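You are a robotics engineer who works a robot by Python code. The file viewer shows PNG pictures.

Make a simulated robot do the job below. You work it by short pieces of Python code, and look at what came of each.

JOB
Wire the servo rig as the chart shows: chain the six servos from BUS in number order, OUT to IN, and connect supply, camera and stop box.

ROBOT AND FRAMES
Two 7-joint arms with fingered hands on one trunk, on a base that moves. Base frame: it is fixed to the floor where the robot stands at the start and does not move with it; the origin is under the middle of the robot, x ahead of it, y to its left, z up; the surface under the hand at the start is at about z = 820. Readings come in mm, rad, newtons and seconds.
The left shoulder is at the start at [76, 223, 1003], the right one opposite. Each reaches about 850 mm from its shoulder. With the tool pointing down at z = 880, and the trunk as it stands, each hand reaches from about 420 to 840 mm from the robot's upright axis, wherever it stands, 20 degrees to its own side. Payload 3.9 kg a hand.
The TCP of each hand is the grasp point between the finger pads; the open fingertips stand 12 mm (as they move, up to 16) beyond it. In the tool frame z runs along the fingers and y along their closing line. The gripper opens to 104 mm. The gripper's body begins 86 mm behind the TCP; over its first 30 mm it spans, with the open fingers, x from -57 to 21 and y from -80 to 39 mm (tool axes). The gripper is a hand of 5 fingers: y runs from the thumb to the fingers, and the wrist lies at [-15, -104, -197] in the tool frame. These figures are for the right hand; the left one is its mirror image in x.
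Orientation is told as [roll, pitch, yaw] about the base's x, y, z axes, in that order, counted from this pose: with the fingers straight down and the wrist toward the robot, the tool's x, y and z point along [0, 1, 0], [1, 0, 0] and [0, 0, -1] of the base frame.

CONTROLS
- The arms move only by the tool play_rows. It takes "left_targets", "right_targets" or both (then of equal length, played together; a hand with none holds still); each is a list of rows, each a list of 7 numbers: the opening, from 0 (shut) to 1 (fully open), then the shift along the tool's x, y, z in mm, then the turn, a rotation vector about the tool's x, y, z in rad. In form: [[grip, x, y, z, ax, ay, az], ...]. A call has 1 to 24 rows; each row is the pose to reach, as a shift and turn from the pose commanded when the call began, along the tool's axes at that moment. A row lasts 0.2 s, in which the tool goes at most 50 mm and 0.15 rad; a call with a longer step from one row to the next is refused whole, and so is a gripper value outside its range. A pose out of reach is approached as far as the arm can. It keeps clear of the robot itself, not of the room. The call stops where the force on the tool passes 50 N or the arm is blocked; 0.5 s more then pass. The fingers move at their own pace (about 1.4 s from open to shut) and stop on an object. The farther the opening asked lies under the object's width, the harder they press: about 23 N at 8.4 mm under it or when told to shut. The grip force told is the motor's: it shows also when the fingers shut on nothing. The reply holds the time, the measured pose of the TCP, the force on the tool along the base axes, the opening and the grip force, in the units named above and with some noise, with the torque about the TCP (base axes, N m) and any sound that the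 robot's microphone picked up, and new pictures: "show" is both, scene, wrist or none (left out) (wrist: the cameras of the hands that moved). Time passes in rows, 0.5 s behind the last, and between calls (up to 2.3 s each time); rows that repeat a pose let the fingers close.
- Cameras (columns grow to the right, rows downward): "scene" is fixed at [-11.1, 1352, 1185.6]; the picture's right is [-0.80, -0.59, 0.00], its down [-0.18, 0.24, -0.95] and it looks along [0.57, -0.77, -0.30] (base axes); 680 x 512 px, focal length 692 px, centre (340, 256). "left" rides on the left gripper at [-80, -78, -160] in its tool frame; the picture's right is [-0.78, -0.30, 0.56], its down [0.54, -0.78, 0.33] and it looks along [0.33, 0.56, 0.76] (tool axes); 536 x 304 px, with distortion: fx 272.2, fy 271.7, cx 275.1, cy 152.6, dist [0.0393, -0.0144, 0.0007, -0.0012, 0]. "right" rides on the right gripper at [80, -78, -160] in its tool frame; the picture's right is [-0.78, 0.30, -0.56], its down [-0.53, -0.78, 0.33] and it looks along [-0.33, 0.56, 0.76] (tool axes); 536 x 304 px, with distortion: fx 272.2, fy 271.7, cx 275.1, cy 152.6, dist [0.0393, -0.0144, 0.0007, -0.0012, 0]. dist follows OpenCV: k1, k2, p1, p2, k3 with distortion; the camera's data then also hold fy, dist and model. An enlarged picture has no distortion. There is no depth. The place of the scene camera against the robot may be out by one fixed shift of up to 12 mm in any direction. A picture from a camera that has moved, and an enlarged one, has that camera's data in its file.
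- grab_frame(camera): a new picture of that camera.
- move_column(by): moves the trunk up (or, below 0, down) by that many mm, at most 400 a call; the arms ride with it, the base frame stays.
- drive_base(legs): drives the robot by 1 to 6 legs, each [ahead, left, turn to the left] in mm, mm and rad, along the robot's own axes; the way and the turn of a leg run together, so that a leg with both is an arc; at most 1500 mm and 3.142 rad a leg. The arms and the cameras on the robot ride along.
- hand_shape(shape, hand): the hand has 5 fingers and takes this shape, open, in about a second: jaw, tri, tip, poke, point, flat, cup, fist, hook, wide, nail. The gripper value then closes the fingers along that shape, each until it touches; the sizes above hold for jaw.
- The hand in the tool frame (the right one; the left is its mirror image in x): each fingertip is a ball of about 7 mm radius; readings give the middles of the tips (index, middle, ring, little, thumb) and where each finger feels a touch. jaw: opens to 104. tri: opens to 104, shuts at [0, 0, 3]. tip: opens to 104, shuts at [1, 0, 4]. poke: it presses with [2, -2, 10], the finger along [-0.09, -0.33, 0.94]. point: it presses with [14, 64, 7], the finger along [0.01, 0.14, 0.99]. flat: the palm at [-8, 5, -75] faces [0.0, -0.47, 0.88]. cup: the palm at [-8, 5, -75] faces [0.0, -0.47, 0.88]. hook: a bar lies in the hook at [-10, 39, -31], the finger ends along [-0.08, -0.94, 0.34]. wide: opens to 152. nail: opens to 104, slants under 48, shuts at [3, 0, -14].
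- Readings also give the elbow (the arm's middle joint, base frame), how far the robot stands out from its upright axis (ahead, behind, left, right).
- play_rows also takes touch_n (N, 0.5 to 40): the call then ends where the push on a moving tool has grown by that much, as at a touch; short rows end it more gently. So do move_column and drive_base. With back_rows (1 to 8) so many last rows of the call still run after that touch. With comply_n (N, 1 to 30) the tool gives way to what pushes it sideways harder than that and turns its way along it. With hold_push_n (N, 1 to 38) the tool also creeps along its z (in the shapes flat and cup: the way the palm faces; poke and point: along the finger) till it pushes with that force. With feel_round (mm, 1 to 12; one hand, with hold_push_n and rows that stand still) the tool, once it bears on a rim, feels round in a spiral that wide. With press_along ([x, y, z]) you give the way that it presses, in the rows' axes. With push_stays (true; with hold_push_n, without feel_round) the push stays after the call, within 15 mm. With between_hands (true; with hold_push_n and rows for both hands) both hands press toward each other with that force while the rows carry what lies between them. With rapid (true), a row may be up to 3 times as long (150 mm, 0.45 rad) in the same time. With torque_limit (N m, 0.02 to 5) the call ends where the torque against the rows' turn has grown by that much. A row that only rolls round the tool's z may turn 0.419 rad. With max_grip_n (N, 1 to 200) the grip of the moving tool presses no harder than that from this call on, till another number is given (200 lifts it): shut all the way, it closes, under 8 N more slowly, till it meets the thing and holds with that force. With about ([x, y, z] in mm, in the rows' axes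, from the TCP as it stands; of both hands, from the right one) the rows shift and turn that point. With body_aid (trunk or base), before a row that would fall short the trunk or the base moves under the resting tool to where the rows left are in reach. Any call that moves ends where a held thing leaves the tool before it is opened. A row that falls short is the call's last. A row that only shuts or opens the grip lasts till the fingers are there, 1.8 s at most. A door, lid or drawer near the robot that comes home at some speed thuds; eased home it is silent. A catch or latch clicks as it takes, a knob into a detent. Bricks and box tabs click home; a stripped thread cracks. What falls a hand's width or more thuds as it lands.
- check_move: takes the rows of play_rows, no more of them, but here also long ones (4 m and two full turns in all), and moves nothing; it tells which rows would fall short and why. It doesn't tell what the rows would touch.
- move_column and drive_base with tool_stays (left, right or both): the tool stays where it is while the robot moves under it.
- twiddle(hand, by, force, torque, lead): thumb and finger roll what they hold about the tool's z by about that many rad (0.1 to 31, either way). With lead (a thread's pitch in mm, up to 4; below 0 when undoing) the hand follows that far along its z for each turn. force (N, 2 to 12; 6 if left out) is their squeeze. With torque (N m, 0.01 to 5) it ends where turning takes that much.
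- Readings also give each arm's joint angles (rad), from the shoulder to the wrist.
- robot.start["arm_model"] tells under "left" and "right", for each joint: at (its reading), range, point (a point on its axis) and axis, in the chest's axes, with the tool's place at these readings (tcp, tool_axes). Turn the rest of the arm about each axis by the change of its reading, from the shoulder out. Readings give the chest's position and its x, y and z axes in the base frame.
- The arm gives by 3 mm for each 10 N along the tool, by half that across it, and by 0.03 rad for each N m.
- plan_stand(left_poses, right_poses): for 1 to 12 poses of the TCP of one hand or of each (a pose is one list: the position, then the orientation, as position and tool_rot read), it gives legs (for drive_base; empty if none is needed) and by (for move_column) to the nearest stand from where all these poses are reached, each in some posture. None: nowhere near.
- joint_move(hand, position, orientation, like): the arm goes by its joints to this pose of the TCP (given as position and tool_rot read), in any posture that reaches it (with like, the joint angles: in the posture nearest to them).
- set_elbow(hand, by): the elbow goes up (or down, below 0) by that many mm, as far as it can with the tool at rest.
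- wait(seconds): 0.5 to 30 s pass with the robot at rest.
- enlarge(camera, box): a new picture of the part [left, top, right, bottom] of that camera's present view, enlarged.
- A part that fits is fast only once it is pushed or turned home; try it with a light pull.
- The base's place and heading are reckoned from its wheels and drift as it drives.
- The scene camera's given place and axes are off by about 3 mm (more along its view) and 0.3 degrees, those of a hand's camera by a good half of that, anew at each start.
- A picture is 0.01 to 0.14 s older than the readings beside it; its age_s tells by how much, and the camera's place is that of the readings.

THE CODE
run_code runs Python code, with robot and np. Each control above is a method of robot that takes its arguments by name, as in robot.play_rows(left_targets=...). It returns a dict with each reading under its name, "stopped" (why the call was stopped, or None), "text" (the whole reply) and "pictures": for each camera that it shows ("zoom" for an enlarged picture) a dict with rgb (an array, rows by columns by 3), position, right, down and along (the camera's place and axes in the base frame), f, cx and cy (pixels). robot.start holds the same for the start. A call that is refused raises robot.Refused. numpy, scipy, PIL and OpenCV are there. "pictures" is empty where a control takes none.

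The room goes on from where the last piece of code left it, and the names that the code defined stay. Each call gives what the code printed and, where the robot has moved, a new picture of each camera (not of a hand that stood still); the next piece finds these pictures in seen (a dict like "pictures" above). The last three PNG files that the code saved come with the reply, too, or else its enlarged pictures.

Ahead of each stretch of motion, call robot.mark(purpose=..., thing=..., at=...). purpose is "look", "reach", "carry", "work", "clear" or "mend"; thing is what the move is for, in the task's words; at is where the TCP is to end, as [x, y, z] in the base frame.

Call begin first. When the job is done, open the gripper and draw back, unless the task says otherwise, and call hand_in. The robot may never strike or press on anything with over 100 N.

Request:
begin()

```text
The code runs in /workdir/runs/start0.
t: 0.0
left_position: [322.9, 473.3, 1075.0]
left_tool_rot: [-0.002, 0.0, 0.001]
left_force: [0.0, -0.6, -1.0]
left_ft_torque: [-0.03, -0.01, -0.03]
left_gripper_width: 103.8
left_grip_force: 0.1
left_shape: jaw
left_fingertips: [[-6.3, 58.2, 3.4], [11.3, 58.8, 3.6], [27.9, 59.9, 0.3], [42.7, 56.9, -19.1], [0.2, -59.1, 2.3]]
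left_joint angles: [0.14, 1.538, 1.196, 1.887, 1.695, -2.011, 0.314]
left_elbow: [85.8, 552.9, 1010.6]
right_position: [430.3, 72.8, 1043.4]
right_tool_rot: [-0.002, 0.003, -0.001]
right_force: [-0.6, 0.0, -0.3]
right_ft_torque: [-0.02, 0.0, 0.01]
right_gripper_width: 103.6
right_grip_force: 0.0
right_shape: jaw
right_fingertips: [[6.0, 58.7, 2.7], [-11.0, 58.9, 3.6], [-28.8, 59.0, -0.1], [-42.5, 56.6, -17.8], [-0.1, -58.3, 1.8]]
right_joint angles: [2.231, 0.072, -1.208, 1.714, -1.752, 1.937, -1.573]
right_elbow: [372.6, -225.7, 1146.8]
trunk travel left (down, up): [-134.0, 257.0]
robot x, y, heading: [0.4, 4.2, 0.001]
stands out: [507.0, 437.0, 613.0, 288.0]
chest position: [39.4, 3.3, 1012.9]
chest axes: [[0.9723, -0.0006, -0.2336], [0.0, 1.0, -0.0025], [0.2336, 0.0024, 0.9723]]
at 0 s; pictures: scene, right, left
```

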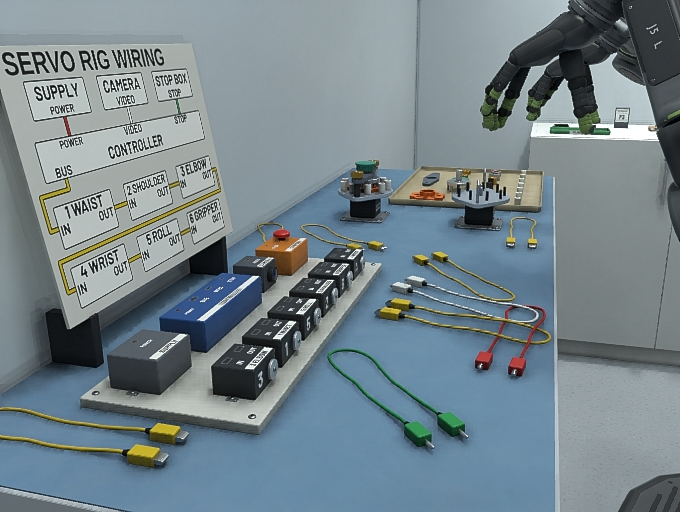

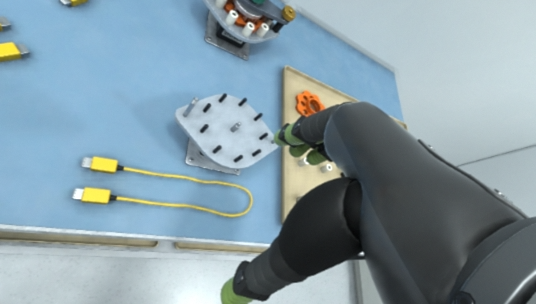

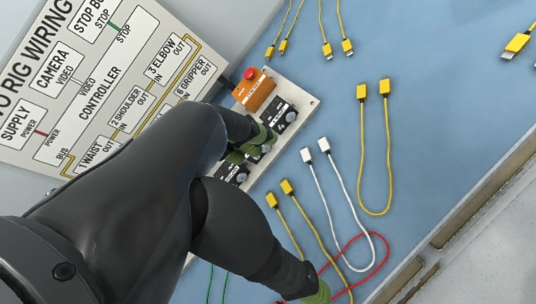

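```python
from PIL import Image
import pickle, cv2
print(robot.start.keys())
for k,v in robot.start['pictures'].items():
    print(k,{a:b for a,b in v.items() if a!='rgb'})
print(robot.start['arm_model'])
def zoom(cam,box,name):
    r=robot.enlarge(camera=cam,box=box)
    p=r['pictures']['zoom']
    Image.fromarray(p['rgb']).save(name)
    print(name,p['rgb'].shape,{a:b for a,b in p.items() if a!='rgb'})
    return p
z1=zoom('scene',[0,30,250,340],'a.png')
z2=zoom('scene',[80,280,320,440],'b.png')
z3=zoom('scene',[200,210,400,350],'c.png')
```

```text
dict_keys(['stopped', 'text', 't', 'left_position', 'left_tool_rot', 'left_force', 'left_ft_torque', 'left_gripper_width', 'left_grip_force', 'left_shape', 'left_fingertips', 'left_joint angles', 'left_elbow', 'right_position', 'right_tool_rot', 'right_force', 'right_ft_torque', 'right_gripper_width', 'right_grip_force', 'right_shape', 'right_fingertips', 'right_joint angles', 'right_elbow', 'trunk travel left (down, up)', 'robot x, y, heading', 'stands out', 'chest position', 'chest axes', 'pictures', 'arm_model'])
scene {'position': array([ -11.1, 1352. , 1185.6]), 'right': array([-0.8049, -0.5935,  0.    ]), 'down': array([-0.177 ,  0.2401, -0.9545]), 'along': array([ 0.5664, -0.7682, -0.2983]), 'f': 692.1, 'cx': 340.0, 'cy': 256.0, 'age_s': 0.111}
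right {'position': array([ 352.9,  154.6, 1203.4]), 'right': array([ 0.2981, -0.7745,  0.5577]), 'down': array([-0.7771, -0.5364, -0.3295]), 'along': array([ 0.5543, -0.3352, -0.7618]), 'f': 272.2, 'cx': 275.1, 'cy': 152.6, 'fy': 271.7, 'dist': array([ 0.0393, -0.0144,  0.0007, -0.0012,  0.    ]), 'model': 'radial', 'age_s': 0.022}
left {'position': array([ 244.9,  394.6, 1235.7]), 'right': array([-0.2964, -0.7768, -0.5557]), 'down': array([-0.7763,  0.5348, -0.3336]), 'along': array([ 0.5563,  0.3324, -0.7616]), 'f': 272.2, 'cx': 275.1, 'cy': 152.6, 'fy': 271.7, 'dist': array([ 0.0393, -0.0144,  0.0007, -0.0012,  0.    ]), 'model': 'radial', 'age_s': 0.049}
{'left': {'at': [0.14015, 1.53764, 1.19555, 1.88635, 1.69541, -2.00992, 0.31381], 'range': [[-1.15192, 2.96706], [-0.40143, 2.56563], [-2.56563, 2.56563], [0.03491, 2.51327], [-2.86234, 2.86234], [-2.00713, 2.00713], [-3.00197, 3.00197]], 'point': [[38.5, 151.1, 0.8], [38.5, 220.6, 0.9], [38.9, 318.8, -2.1], [44.5, 548.6, 10.4], [67.2, 540.4, 106.2], [112.2, 482.2, 298.2], [154.7, 482.3, 263.3]], 'axis': [[0.0006, -1.0, -0.0024], [0.99, 0.0002, 0.141], [-0.0041, -0.9995, 0.0304], [0.9728, -0.011, -0.2315], [-0.219, 0.283, -0.9338], [-0.1962, -0.9503, -0.242], [-0.772, -0.0025, 0.6356]], 'slides': [False, False, False, False, False, False, False], 'tcp': [259.9, 467.9, 130.9], 'tool_axes': [[-0.0001, 1.0, 0.0038], [0.9722, -0.0008, 0.234], [0.234, 0.0037, -0.9722]]}, 'right': {'at': [2.23071, 0.07121, -1.20777, 1.71409, -1.75196, 1.93749, -1.57219], 'range': [[-1.15192, 2.96706], [-0.40143, 2.56563], [-2.56563, 2.56563], [0.03491, 2.51327], [-2.86234, 2.86234], [-2.00713, 2.00713], [-3.00197, 3.00197]], 'point': [[38.7, -156.0, 0.0], [38.8, -225.5, -0.1], [116.1, -232.6, 60.0], [293.3, -230.5, 206.9], [281.7, -139.1,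 242.5], [224.7, 52.6, 290.3], [267.1, 52.8, 255.3]], 'axis': [[0.0006, -1.0, -0.0024], [0.6141, 0.0022, -0.7892], [0.7873, -0.0721, 0.6124], [-0.5938, -0.3563, 0.7214], [-0.2769, 0.9323, 0.2326], [-0.6361, 0.0035, -0.7716], [0.7716, 0.0033, -0.6361]], 'slides': [False, False, False, False, False, False, False], 'tcp': [372.3, 68.4, 122.9], 'tool_axes': [[-0.0012, 1.0, 0.0037], [0.9724, 0.0003, 0.2334], [0.2334, 0.0039, -0.9724]]}}
a.png (512, 680, 3) {'position': array([ -11.1, 1352. , 1185.6]), 'right': array([-0.8049, -0.5935,  0.    ]), 'down': array([-0.177 ,  0.2401, -0.9545]), 'along': array([ 0.5664, -0.7682, -0.2983]), 'f': 1143.0, 'cx': 561.5, 'cy': 373.3, 'age_s': 0.111}
b.png (512, 680, 3) {'position': array([ -11.1, 1352. , 1185.6]), 'right': array([-0.8049, -0.5935,  0.    ]), 'down': array([-0.177 ,  0.2401, -0.9545]), 'along': array([ 0.5664, -0.7682, -0.2983]), 'f': 1960.9, 'cx': 736.7, 'cy': -38.7, 'age_s': 0.111}
c.png (512, 680, 3) {'position': array([ -11.1, 1352. , 1185.6]), 'right': array([-0.8049, -0.5935,  0.    ]), 'down': array([-0.177 ,  0.2401, -0.9545]), 'along': array([ 0.5664, -0.7682, -0.2983]), 'f': 2353.1, 'cx': 476.0, 'cy': 174.4, 'age_s': 0.111}
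at 0 s; pictures: a.png, b.png, c.png
```

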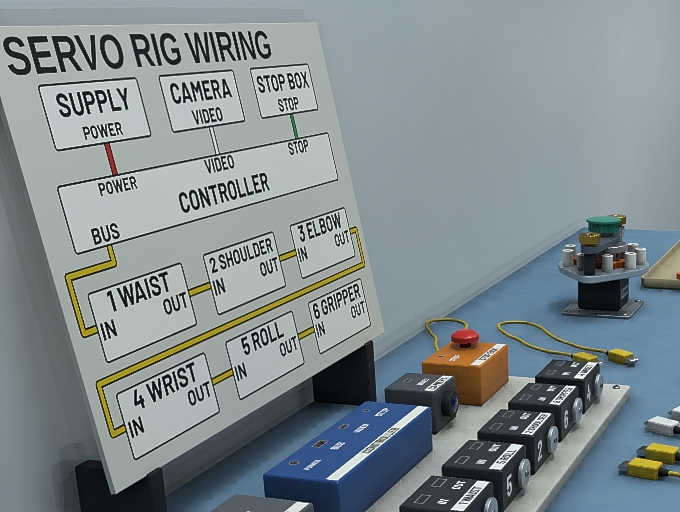

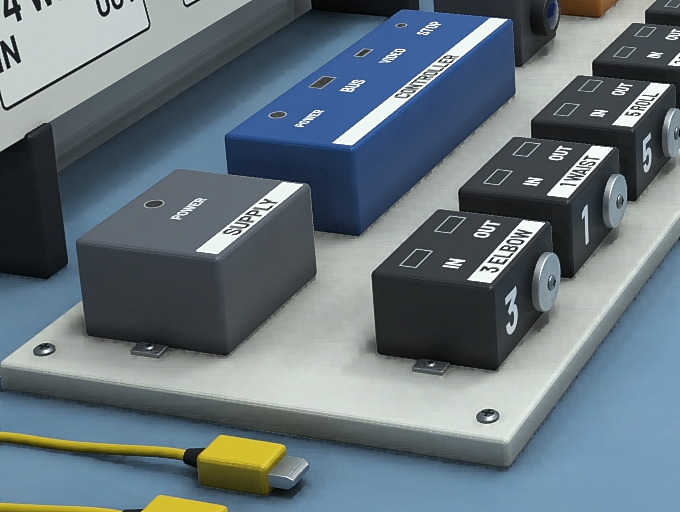

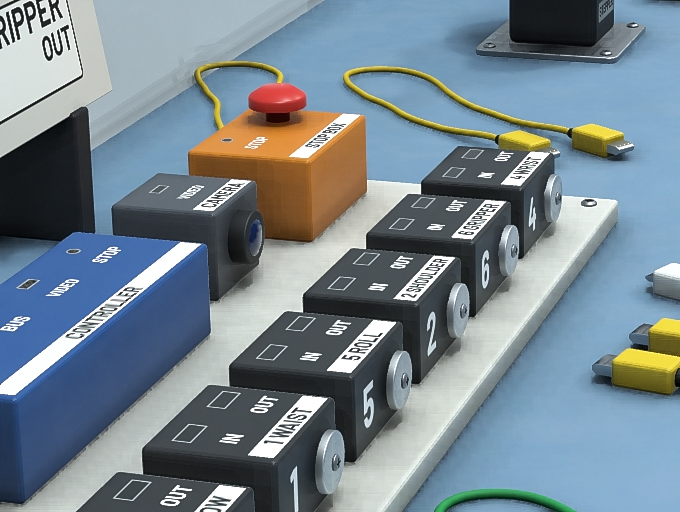

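```python
z1=zoom('scene',[110,405,220,488],'a.png')
z2=zoom('scene',[390,395,490,470],'b.png')
z3=zoom('scene',[360,240,560,390],'c.png')
```

```text
a.png (512, 680, 3) {'position': array([ -11.1, 1352. , 1185.6]), 'right': array([-0.8049, -0.5935,  0.    ]), 'down': array([-0.177 ,  0.2401, -0.9545]), 'along': array([ 0.5664, -0.7682, -0.2983]), 'f': 4269.2, 'cx': 1419.5, 'cy': -919.1, 'age_s': 0.111}
b.png (512, 680, 3) {'position': array([ -11.1, 1352. , 1185.6]), 'right': array([-0.8049, -0.5935,  0.    ]), 'down': array([-0.177 ,  0.2401, -0.9545]), 'along': array([ 0.5664, -0.7682, -0.2983]), 'f': 4706.1, 'cx': -340.0, 'cy': -944.2, 'age_s': 0.111}
c.png (512, 680, 3) {'position': array([ -11.1, 1352. , 1185.6]), 'right': array([-0.8049, -0.5935,  0.    ]), 'down': array([-0.177 ,  0.2401, -0.9545]), 'along': array([ 0.5664, -0.7682, -0.2983]), 'f': 2353.1, 'cx': -68.0, 'cy': 55.4, 'age_s': 0.111}
at 0 s; pictures: a.png, b.png, c.png
```

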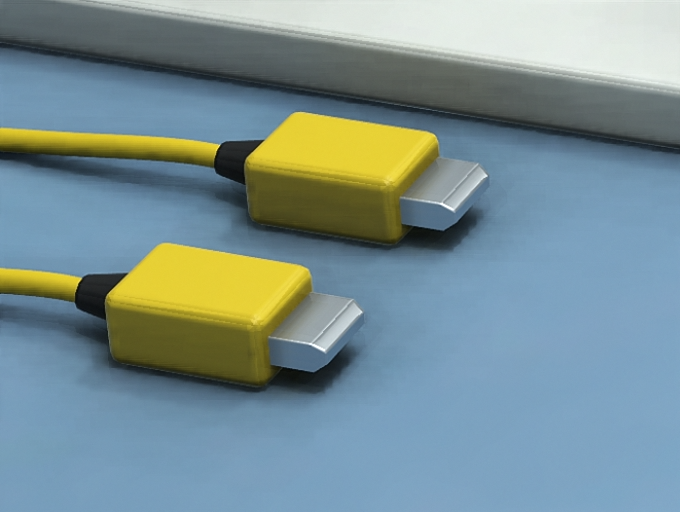

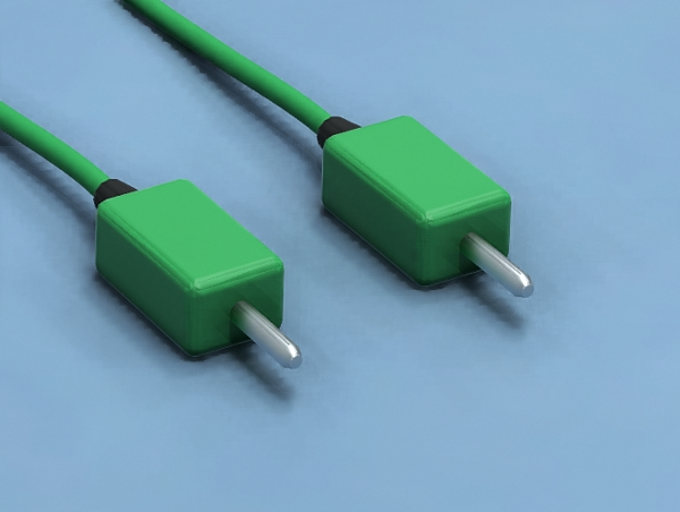

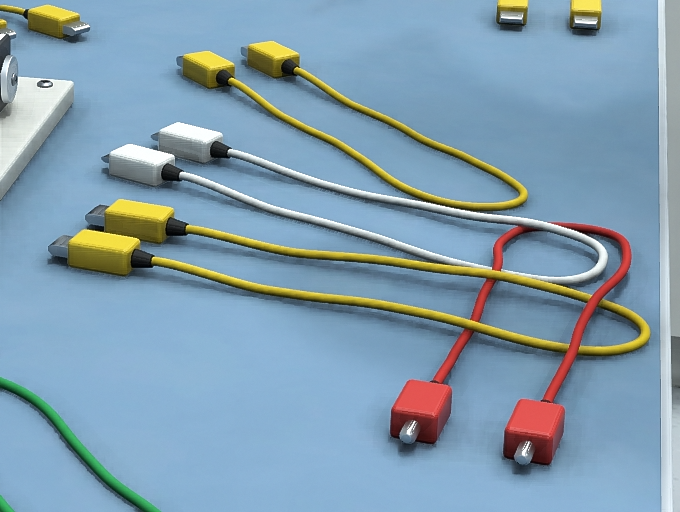

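```python
z1=zoom('left',[250,60,430,230],'a.png')
z2=zoom('left',[220,0,400,130],'b.png')
z3=zoom('right',[60,140,160,215],'c.png')
```

```text
a.png (306, 536, 3) {'position': array([ 244.9,  394.6, 1235.7]), 'right': array([-0.2964, -0.7768, -0.5557]), 'down': array([-0.7763,  0.5348, -0.3336]), 'along': array([ 0.5563,  0.3324, -0.7616]), 'f': 491.8, 'cx': 151.8, 'cy': 166.8, 'age_s': 0.049}
b.png (306, 536, 3) {'position': array([ 244.9,  394.6, 1235.7]), 'right': array([-0.2964, -0.7768, -0.5557]), 'down': array([-0.7763,  0.5348, -0.3336]), 'along': array([ 0.5563,  0.3324, -0.7616]), 'f': 646.9, 'cx': 185.7, 'cy': 359.7, 'age_s': 0.049}
c.png (306, 536, 3) {'position': array([ 352.9,  154.6, 1203.4]), 'right': array([ 0.2981, -0.7745,  0.5577]), 'down': array([-0.7771, -0.5364, -0.3295]), 'along': array([ 0.5543, -0.3352, -0.7618]), 'f': 1119.7, 'cx': 935.5, 'cy': 51.5, 'age_s': 0.022}
at 0 s; pictures: a.png, b.png, c.png
```

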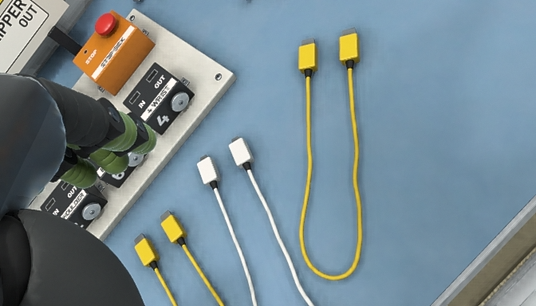

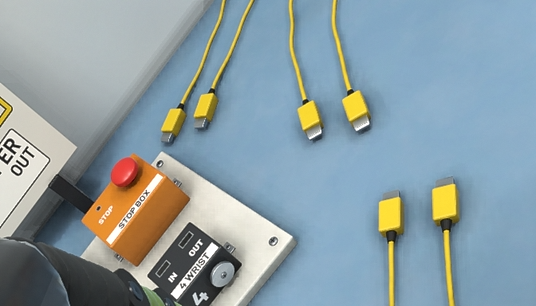

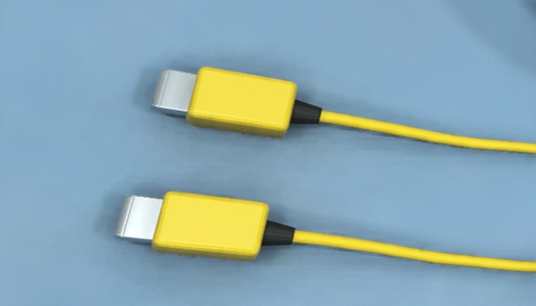

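```python
import numpy as np, cv2
from PIL import Image, ImageDraw
from scipy.spatial.transform import Rotation as Rot
np.set_printoptions(precision=2,suppress=True,linewidth=150)
def camR(p):
    M=np.array([p['right'],p['down'],p['along']],float)
    u,s,vt=np.linalg.svd(M); return u@vt
def proj(p,X):
    X=np.atleast_2d(np.array(X,float)); c=(X-p['position'])@camR(p).T
    x=c[:,0]/c[:,2]; y=c[:,1]/c[:,2]
    if 'dist' in p and p['dist'] is not None:
        k1,k2,p1,p2,k3=p['dist']; r2=x*x+y*y; f=1+k1*r2+k2*r2*r2+k3*r2**3
        x,y=x*f+2*p1*x*y+p2*(r2+2*x*x), y*f+p1*(r2+2*y*y)+2*p2*x*y
    return np.stack([p['f']*x+p['cx'],p.get('fy',p['f'])*y+p['cy']],1)
def ray(p,u,v):
    x=(u-p['cx'])/p['f']; y=(v-p['cy'])/p.get('fy',p['f'])
    if 'dist' in p and p['dist'] is not None:
        x,y=cv2.undistortPoints(np.array([[[x,y]]],float),np.eye(3),np.array(p['dist'],float))[0,0]
    d=camR(p).T@np.array([x,y,1.]); return d/np.linalg.norm(d)
def onz(p,u,v,z):
    d=ray(p,u,v); o=np.array(p['position'],float); return o+d*(z-o[2])/d[2]
def tri(obs):
    A=np.zeros((3,3)); b=np.zeros(3)
    for p,u,v in obs:
        d=ray(p,u,v); M=np.eye(3)-np.outer(d,d); A+=M; b+=M@p['position']
    X=np.linalg.solve(A,b)
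    return X,[np.linalg.norm(np.cross(X-p['position'],ray(p,u,v))) for p,u,v in obs]
def ortho(p,x0,x1,y0,y1,z,s,name=None,grid=50):
    # picture up = +x, right = -y
    H=int((x1-x0)*s); W=int((y1-y0)*s)
    xx=x1-(np.arange(H)+.5)/s; yy=y1-(np.arange(W)+.5)/s
    X=np.stack([np.repeat(xx,W),np.tile(yy,H),np.full(H*W,z)],1)
    uv=proj(p,X).reshape(H,W,2).astype(np.float32)-0.5
    c=((X-p['position'])@camR(p).T); bad=((c[:,2]<=0)|(np.hypot(c[:,0],c[:,1])>1.4*c[:,2])).reshape(H,W)
    im=cv2.remap(p['rgb'],uv[...,0],uv[...,1],cv2.INTER_CUBIC); im[bad]=0
    I=Image.fromarray(im); d=ImageDraw.Draw(I,'RGBA')
    if grid:
        for x in np.arange(np.ceil(x0/grid)*grid,x1,grid):
            d.line([(0,(x1-x)*s),(W,(x1-x)*s)],fill=(255,0,255,70)); d.text((2,(x1-x)*s),'%d'%x,fill=(255,0,0))
        for y in np.arange(np.ceil(y0/grid)*grid,y1,grid):
            d.line([((y1-y)*s,0),((y1-y)*s,H)],fill=(255,0,255,70)); d.text(((y1-y)*s+2,2),'%d'%y,fill=(255,0,0))
    if name: I.save(name)
    return I
P0=robot.start['pictures']
ortho(P0['scene'],250,950,-100,1100,820,1,'a.png')
ortho(P0['left'],250,950,-100,1100,820,1,'b.png')
ortho(P0['right'],250,950,-500,700,820,1,'c.png')
```

```text
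at 0 s; pictures: a.png, b.png, c.png
```

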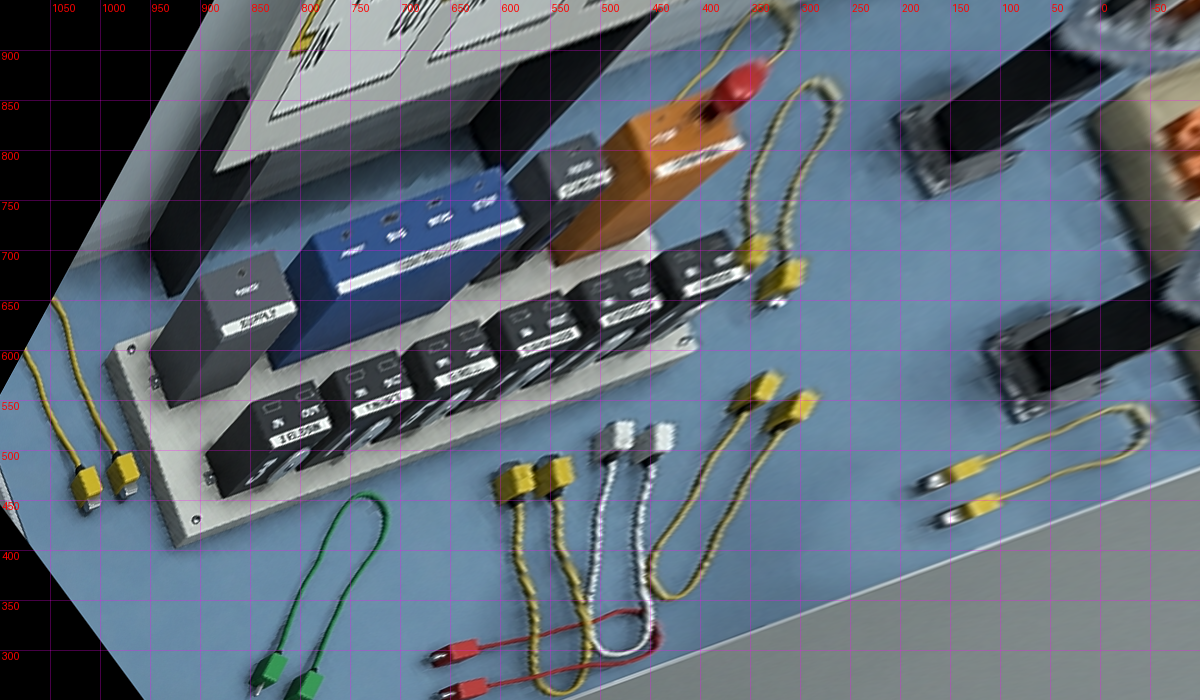

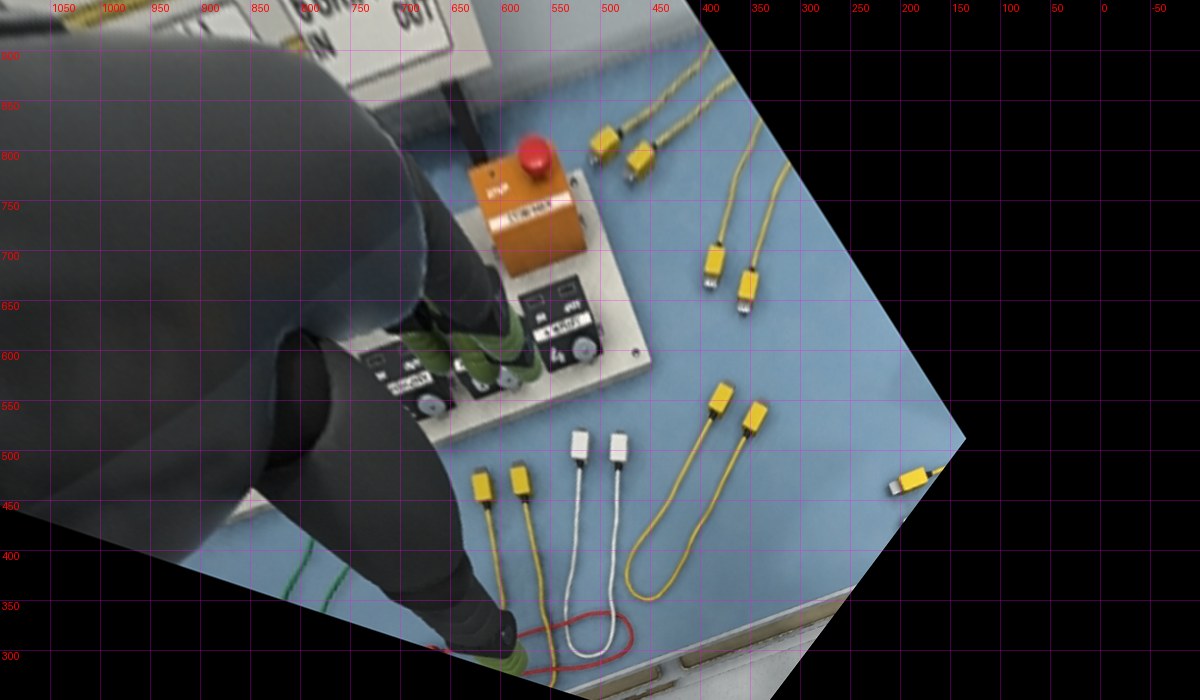

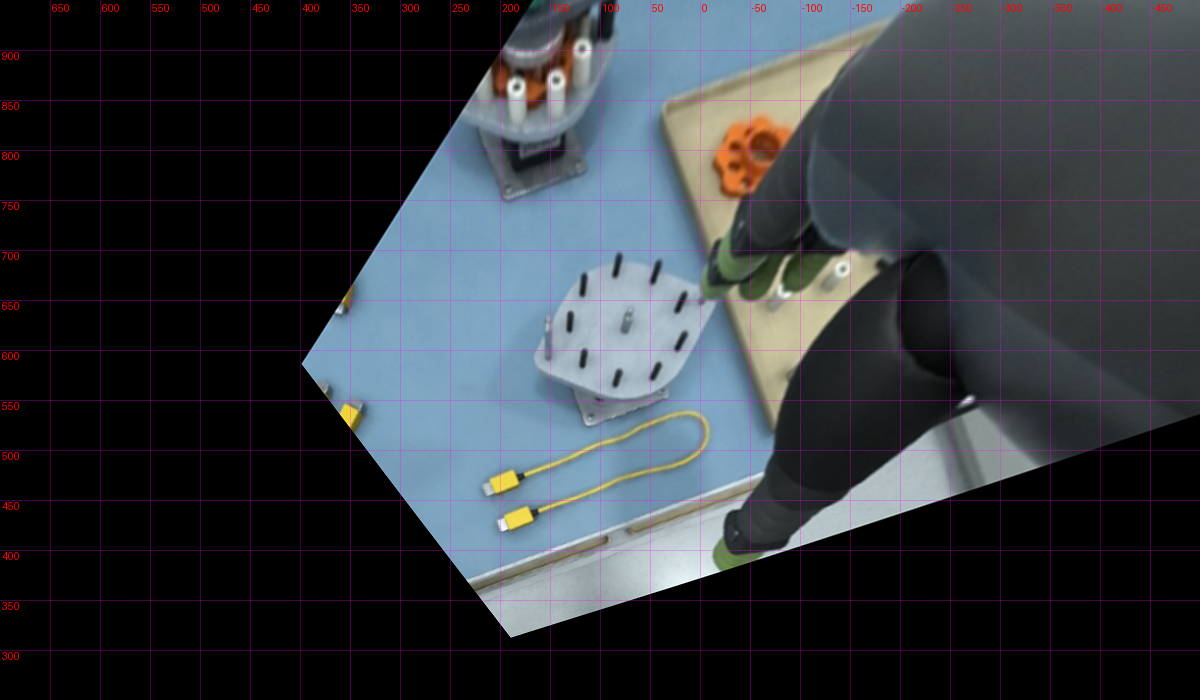

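```python
def zm(cam,box):
    return robot.enlarge(camera=cam,box=[int(b) for b in box])['pictures']['zoom']
def mosaic(box,sc=6,cam='scene'):
    # sharp mosaic of the scene camera; returns picture dict
    l,t,r,b=box; base=robot.grab_frame(camera=cam)['pictures'][cam]
    W=int((r-l)*sc); H=int((b-t)*sc)
    out=dict(base); out['f']=base['f']*sc; out['cx']=(base['cx']-l)*sc; out['cy']=(base['cy']-t)*sc
    im=np.zeros((H,W,3),np.uint8); tw,th=int(680/sc),int(512/sc)
    for y in range(t,b,th-4):
        for x in range(l,r,tw-4):
            x0=min(x,680-tw); y0=min(y,512-th)
            z=zm(cam,[x0,y0,x0+tw,y0+th]); k=out['f']/z['f']
            M=np.array([[k,0,out['cx']-k*z['cx']+0.5*k-0.5],[0,k,out['cy']-k*z['cy']+0.5*k-0.5]])
            w=cv2.warpAffine(z['rgb'],M,(W,H),flags=cv2.INTER_LINEAR)
            m=cv2.warpAffine(np.full(z['rgb'].shape[:2],255,np.uint8),M,(W,H),flags=cv2.INTER_LINEAR)==255
            im[m]=w[m]
    out['rgb']=im; return out
import time; t0=time.time()
S0=mosaic([0,150,570,490])
print(time.time()-t0,S0['rgb'].shape)
def crop(p,box,name=None,k=1,grid=50,pts=None,lines=None,gamma=1):
    l,t,r,b=[int(v) for v in box]
    I=Image.fromarray(p['rgb']).crop((l,t,r,b)).resize((int((r-l)*k),int((b-t)*k)),Image.BICUBIC)
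    if gamma!=1: I=I.point(lambda v:int(255*(v/255)**gamma))
    d=ImageDraw.Draw(I,'RGBA')
    if grid:
        for x in range((l//grid+1)*grid,r,grid):
            d.line([((x-l)*k,0),((x-l)*k,8)],fill=(255,0,255)); d.text(((x-l)*k+2,8),str(x),fill=(255,0,255))
        for y in range((t//grid+1)*grid,b,grid):
            d.line([(0,(y-t)*k),(8,(y-t)*k)],fill=(255,0,255)); d.text((10,(y-t)*k-4),str(y),fill=(255,0,255))
    if pts is not None:
        for u,v in pts:
            u=(u-l)*k; v=(v-t)*k; d.ellipse([u-2,v-2,u+2,v+2],outline=(255,0,0))
    if lines is not None:
        for L in lines:
            d.line([((u-l)*k,(v-t)*k) for u,v in L],fill=(255,0,0,200))
    if name: I.save(name)
    return I
crop(S0,[450,800,1850,1750],'a.png',grid=100)
crop(S0,[1250,400,2450,1200],'b.png',grid=100)
L1=zm('left',[225,55,325,135]); Image.fromarray(L1['rgb']).resize((1072,612),Image.BICUBIC).save('c.png')
```

```text
26.00468611717224 (2040, 3420, 3)
at 0 s; pictures: a.png, b.png, c.png
```

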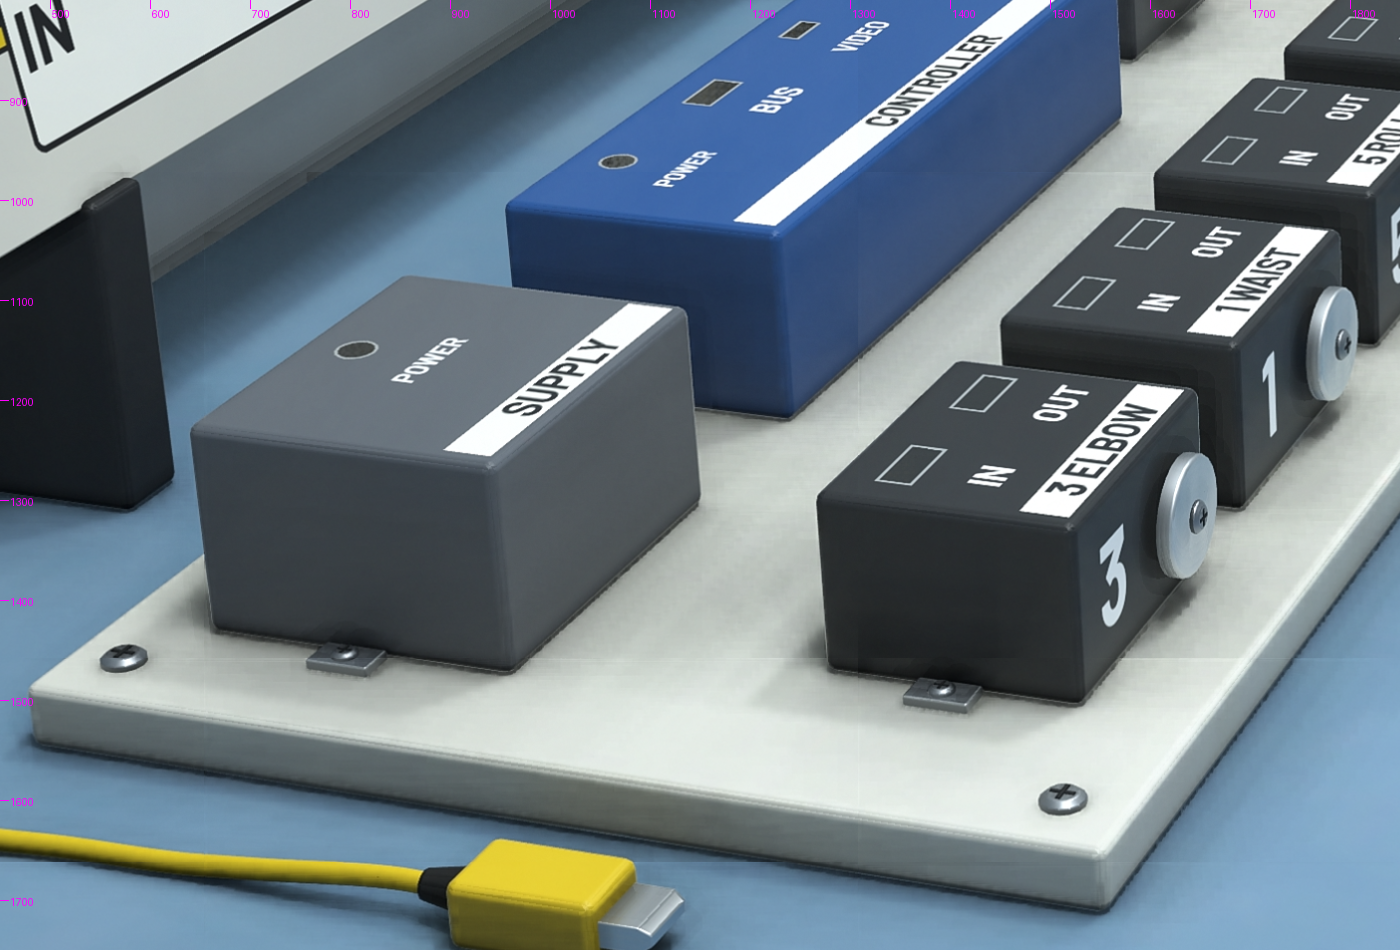

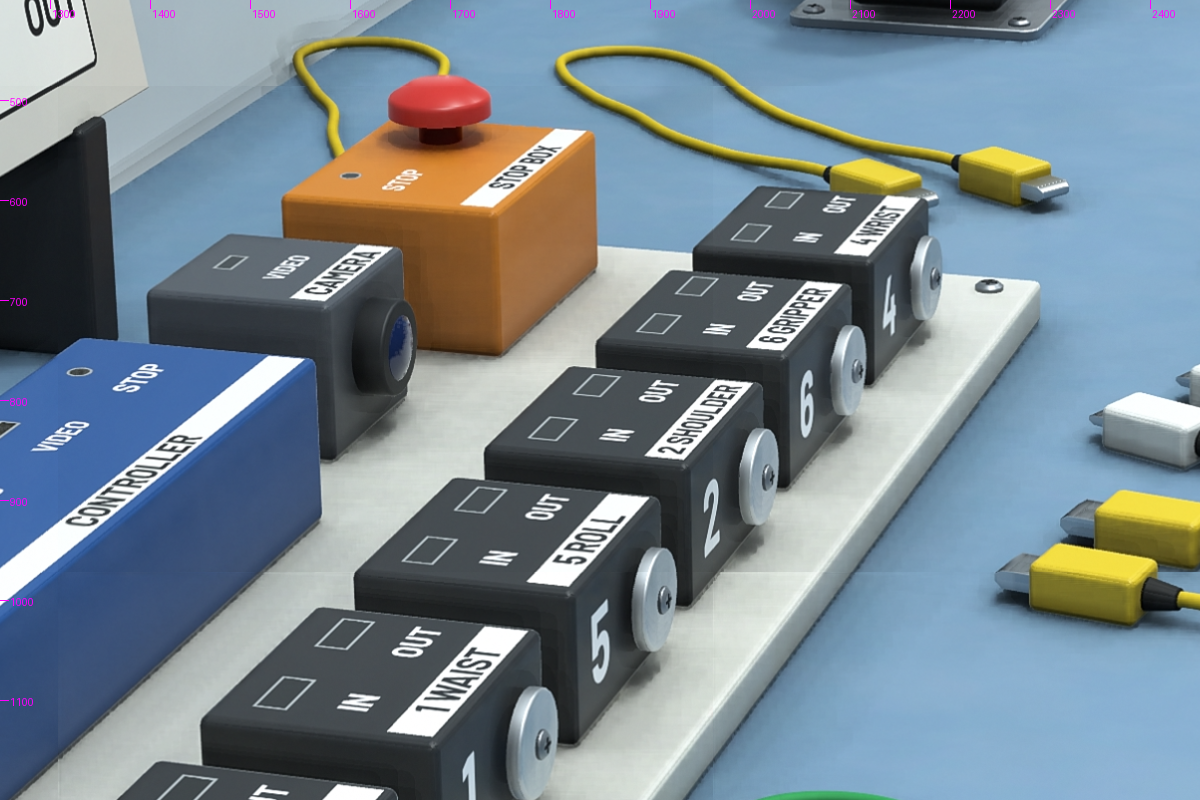

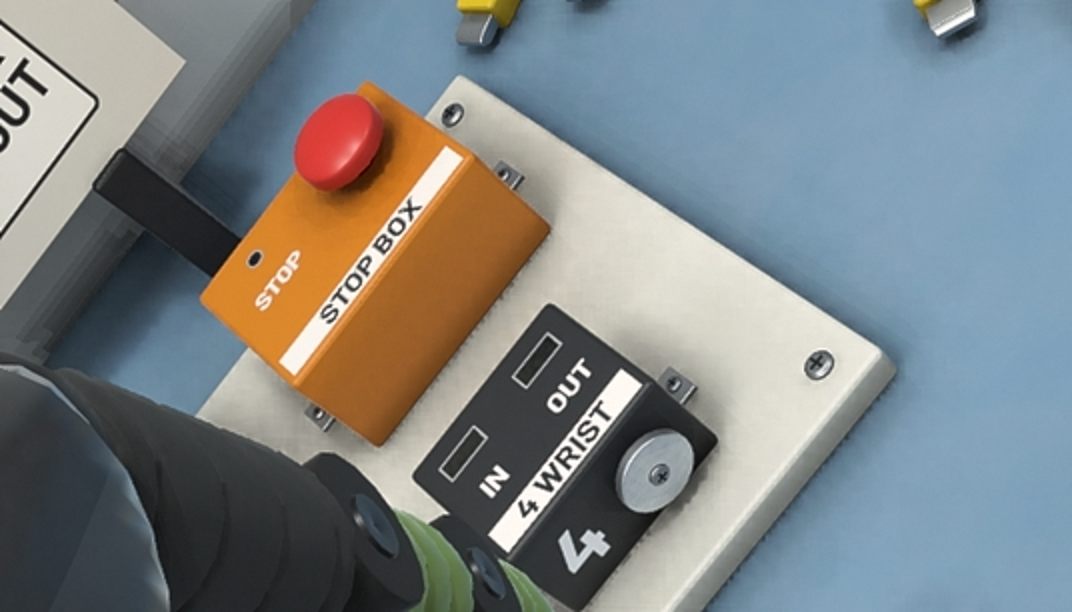

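```python
L2=zm('left',[470,10,536,70]); R1=zm('right',[60,140,160,215]); R2=zm('right',[170,110,290,190]); L3=zm('left',[250,120,350,220])
def up(p,k=2): return Image.fromarray(p['rgb']).resize((p['rgb'].shape[1]*k,p['rgb'].shape[0]*k),Image.BICUBIC)
def stack(ims,name,cols=1):
    w=max(i.size[0] for i in ims); h=max(i.size[1] for i in ims); rows=(len(ims)+cols-1)//cols
    I=Image.new('RGB',(w*cols,h*rows))
    for n,i in enumerate(ims): I.paste(i,((n%cols)*w,(n//cols)*h))
    I.save(name)
stack([up(L2),up(R1)],'a.png')
stack([up(L3),up(R2)],'b.png')
crop(S0,[2200,300,3400,1400],'c.png',grid=100)
```

```text
at 0 s; pictures: a.png, b.png, c.png
```

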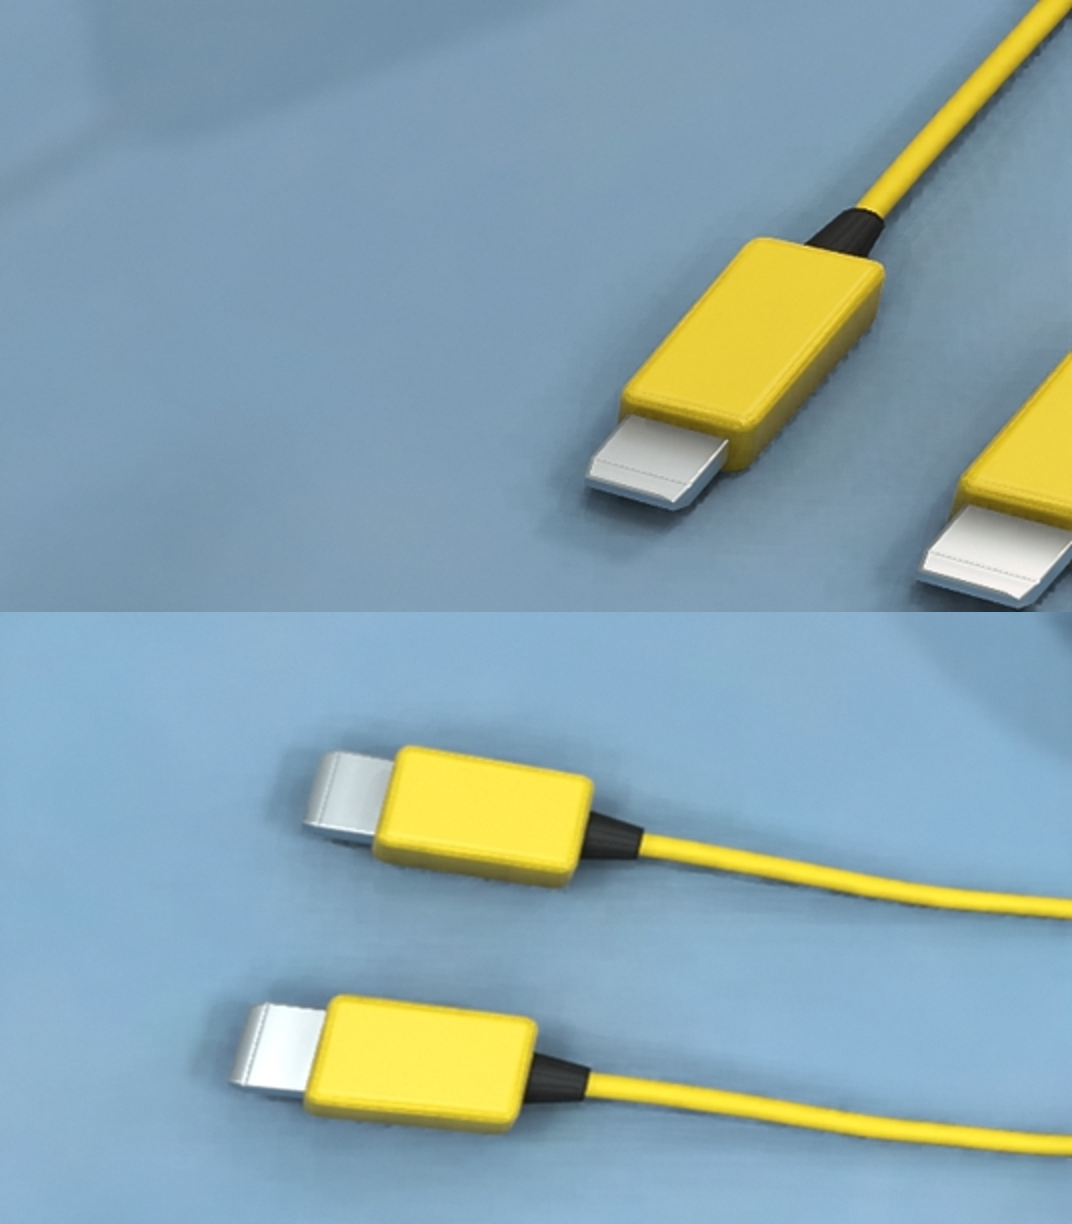

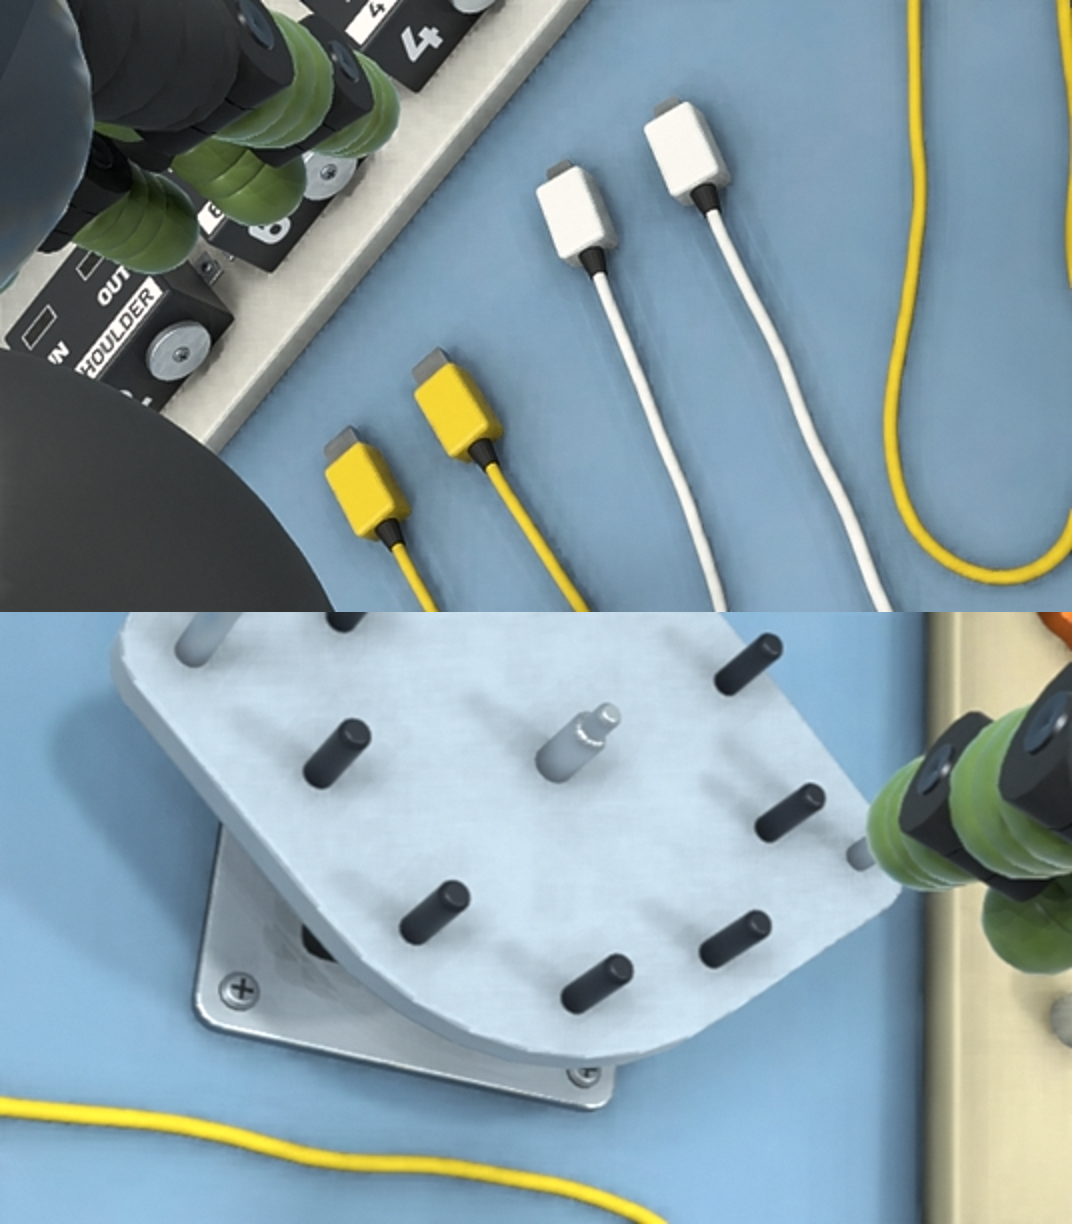

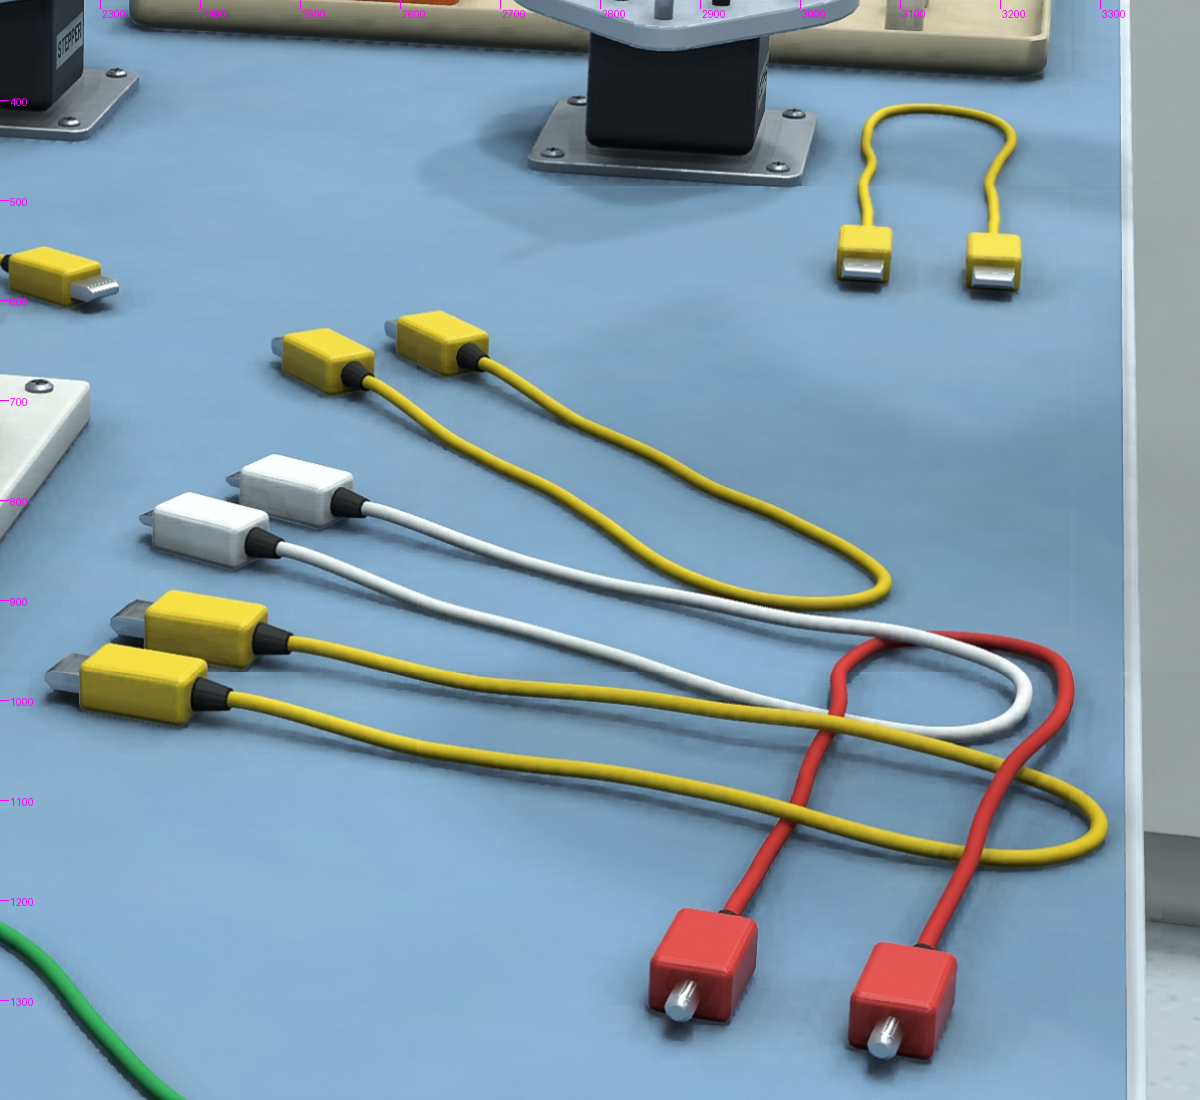

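```python
from scipy.optimize import least_squares
def adj(p,dx,dr):
    q=dict(p); q['position']=np.array(p['position'],float)+dx; M=camR(p)@Rot.from_rotvec(dr).as_matrix().T
    q['right'],q['down'],q['along']=M; return q
h=lambda u,v:(u/2,v/2)
pts={
'screwFR':[('s',S0,(2239,686)),('l',L1,h(818.5,364))],
'4IN':[('s',S0,(2001,633)),('l',L1,h(463.5,453.5))],
'4OUT':[('s',S0,(2034,600)),('l',L1,h(537,360))],
'STOPB':[('s',S0,(1600,576)),('l',L1,h(254.5,259))],
'h4':[('s',S0,(2186,679)),('l',L1,h(660,475))],
'y6boot':[('l',L2,h(872,213)),('r',R1,h(641,234))],
'y6top':[('l',L2,h(753,330)),('r',R1,h(487,195)),('s',S0,(3065,538))],
'y6btop':[('r',R1,h(424,442)),('s',S0,(3194,546))],
'st1':[('r',R2,h(240,378)),('s',S0,(2979,467))],
'st2':[('r',R2,h(584,459)),('s',S0,(2994,413))],
'w1':[('l',L3,h(600,276)),('s',S0,(2479,848))],
'w2':[('l',L3,h(711,211)),('s',S0,(2564,808))],
'y2a':[('l',L3,h(397,545)),('s',S0,(2431,998))],
'y2b':[('l',L3,h(490,468)),('s',S0,(2490,942))],
'h2':[('l',L3,h(183,355)),('s',S0,(2019,878))],
'h6':[('l',L3,h(329,173)),('s',S0,(2108,772))],
'2IN':[('l',L3,h(39,326)),('s',S0,(1802,829))],
}
names=list(pts)
X0=np.array([tri([(p,*uv) for c,p,uv in pts[n]])[0] for n in names])
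def res(x):
    C={'s':x[0:6],'l':x[6:12],'r':x[12:18]}; X=x[18:].reshape(-1,3); r=[]
    for n,Xn in zip(names,X):
        for c,p,uv in pts[n]:
            q=adj(p,C[c][:3],C[c][3:]); e=(proj(q,Xn)[0]-uv)/p['f']*np.linalg.norm(Xn-q['position']); r+=list(e/0.3)
    r+=list(x[0:3]/8)+list(x[3:6]/0.004)+list(x[6:9]/1.5)+list(x[9:12]/0.003)+list(x[12:15]/1.5)+list(x[15:18]/0.003)
    g=dict(zip(names,X))
    for a,b in [('4IN','4OUT'),('4IN','2IN'),('h4','h2'),('h4','h6'),('y6top','y6btop'),('st1','st2'),('w1','w2'),('y2a','y2b'),('y2a','y6boot')]:
        r.append((g[a][2]-g[b][2])/0.2)
    return np.array(r)
sol=least_squares(res,np.r_[np.zeros(18),X0.ravel()],x_scale=np.r_[[1,1,1,.001,.001,.001]*3,np.ones(X0.size)])
print(sol.cost, sol.x[:18].reshape(3,6)*[1,1,1,1000,1000,1000])
for n,X,Xo in zip(names,sol.x[18:].reshape(-1,3),X0): print(n,X,Xo)
SADJ=sol.x[:6].copy(); SC=adj(S0,SADJ[:3],SADJ[3:])
```

```text
6.612637130212979 [[ 5.78 -0.98 -2.18  4.69 -3.7   0.05]
 [ 0.42  0.6  -0.21  1.81  1.32  0.06]
 [-0.62 -0.56  0.28 -1.33  0.41  1.49]]
screwFR [585.41 462.86 834.18] [580.62 460.44 838.44]
4IN [602.55 546.39 867.4 ] [598.33 543.34 870.75]
4OUT [612.85 518.39 867.39] [608.38 515.59 870.99]
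STOPB [707.5  581.62 873.08] [703.37 578.68 875.85]
h4 [572.65 506.95 850.35] [568.2  504.13 854.24]
y6boot [471.26 174.   828.46] [470.1  174.5  832.69]
y6top [464.09 194.03 832.53] [460.39 194.17 838.85]
y6btop [429.25 180.23 832.57] [425.42 179.73 839.22]
st1 [530.17 109.09 825.84] [524.66 110.26 833.22]
st2 [555.45  39.84 825.81] [549.07  42.73 833.74]
w1 [476.68 519.03 827.85] [472.71 515.82 831.81]
w2 [474.64 481.52 827.87] [470.42 478.68 832.32]
y2a [436.28 608.94 828.43] [432.92 604.97 831.6 ]
y2b [442.27 572.54 828.43] [438.7  568.83 832.01]
h2 [520.83 648.55 850.33] [517.47 644.63 853.02]
h6 [546.58 578.12 850.37] [542.68 574.68 853.71]
2IN [551.07 688.23 867.43] [547.86 684.29 869.81]
at 0 s; pictures: none, as the robot has not moved
```

```python
TH=np.radians(20.0); RT=Rot.from_euler('z',TH).as_matrix()   # table frame -> base
def toT(X): return np.array(X)@RT
def toB(X): return np.array(X)@RT.T
def camT(p):
    q=dict(p)
    for k in ['position','right','down','along']: q[k]=toT(p[k])
    return q
ST=camT(SC)
def cL(p): return camT(adj(p,sol.x[6:9],sol.x[9:12]))
def cR(p): return camT(adj(p,sol.x[12:15],sol.x[15:18]))
a=(450,800); b=(1250,400)
sp={'3IN':(a,911,465),'3OUT':(a,982,394),'1IN':(a,1084,293),'1OUT':(a,1144.5,234),'5IN':(b,428,550),'5OUT':(b,479,500),'2IN':(b,552,429),'2OUT':(b,596,385),'6IN':(b,659,323),'6OUT':(b,697,286),'4IN':(b,751,233),'4OUT':(b,784,200)}
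for n,(o,u,v) in sp.items(): print(n,onz(ST,o[0]+u,o[1]+v,867.4))
# heights from vertical edges
def height(top,bot,zb):
    B=onz(ST,*bot,zb); d=ray(ST,*top); o=ST['position']; t=np.dot(B[:2]-o[:2],d[:2])/np.dot(d[:2],d[:2]); return B,(o+t*d)[2]
print('plate',height((450+1105,800+855),(450+1108,800+912),822.5))
for n,t_,b_ in [('servo',(450+1074,800+522),(450+1080,800+705)),('supply',(450+493,800+463),(450+510,800+672)),('ctrl',(450+779,800+232),(450+791,800+419)),('cam',(1250+327,400+306),(1250+330,400+460)),('stop',(1250+496,400+210),(1250+499,400+355))]:
    print(n,height(t_,b_,833))
ortho(ST,500,950,150,800,867.4,2,'a.png')
ortho(ST,400,1100,-100,900,826,1.4,'b.png')
A=ortho(cR(R1),430,530,-30,70,833,8,grid=10);B=ortho(cL(L3),560,660,280,460,833,6,grid=10)
stack([A,B],'c.png')
```

```text
3IN [753.53 683.54 867.4 ]
3OUT [753.66 653.99 867.4 ]
1IN [753.67 607.84 867.4 ]
1OUT [753.5 578.3 867.4]
5IN [753.76 532.7  867.4 ]
5OUT [753.67 503.18 867.4 ]
2IN [753.4  457.86 867.4 ]
2OUT [753.49 427.63 867.4 ]
6IN [753.4  381.76 867.4 ]
6OUT [753.25 352.37 867.4 ]
4IN [753.12 307.4  867.4 ]
4OUT [753.2  277.56 867.4 ]
plate (array([696.13, 738.25, 822.5 ]), np.float64(832.8046375183105))
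servo (array([718.65, 695.58, 833.  ]), np.float64(867.1999088049563))
supply (array([817.67, 711.81, 833.  ]), np.float64(872.5194217505634))
ctrl (array([817.13, 607.39, 833.  ]), np.float64(872.3977401646507))
cam (array([829.93, 404.08, 833.  ]), np.float64(872.0218775895312))
stop (array([817.47, 320.5 , 833.  ]), np.float64(872.1698333442245))
at 0 s; pictures: a.png, b.png, c.png
```

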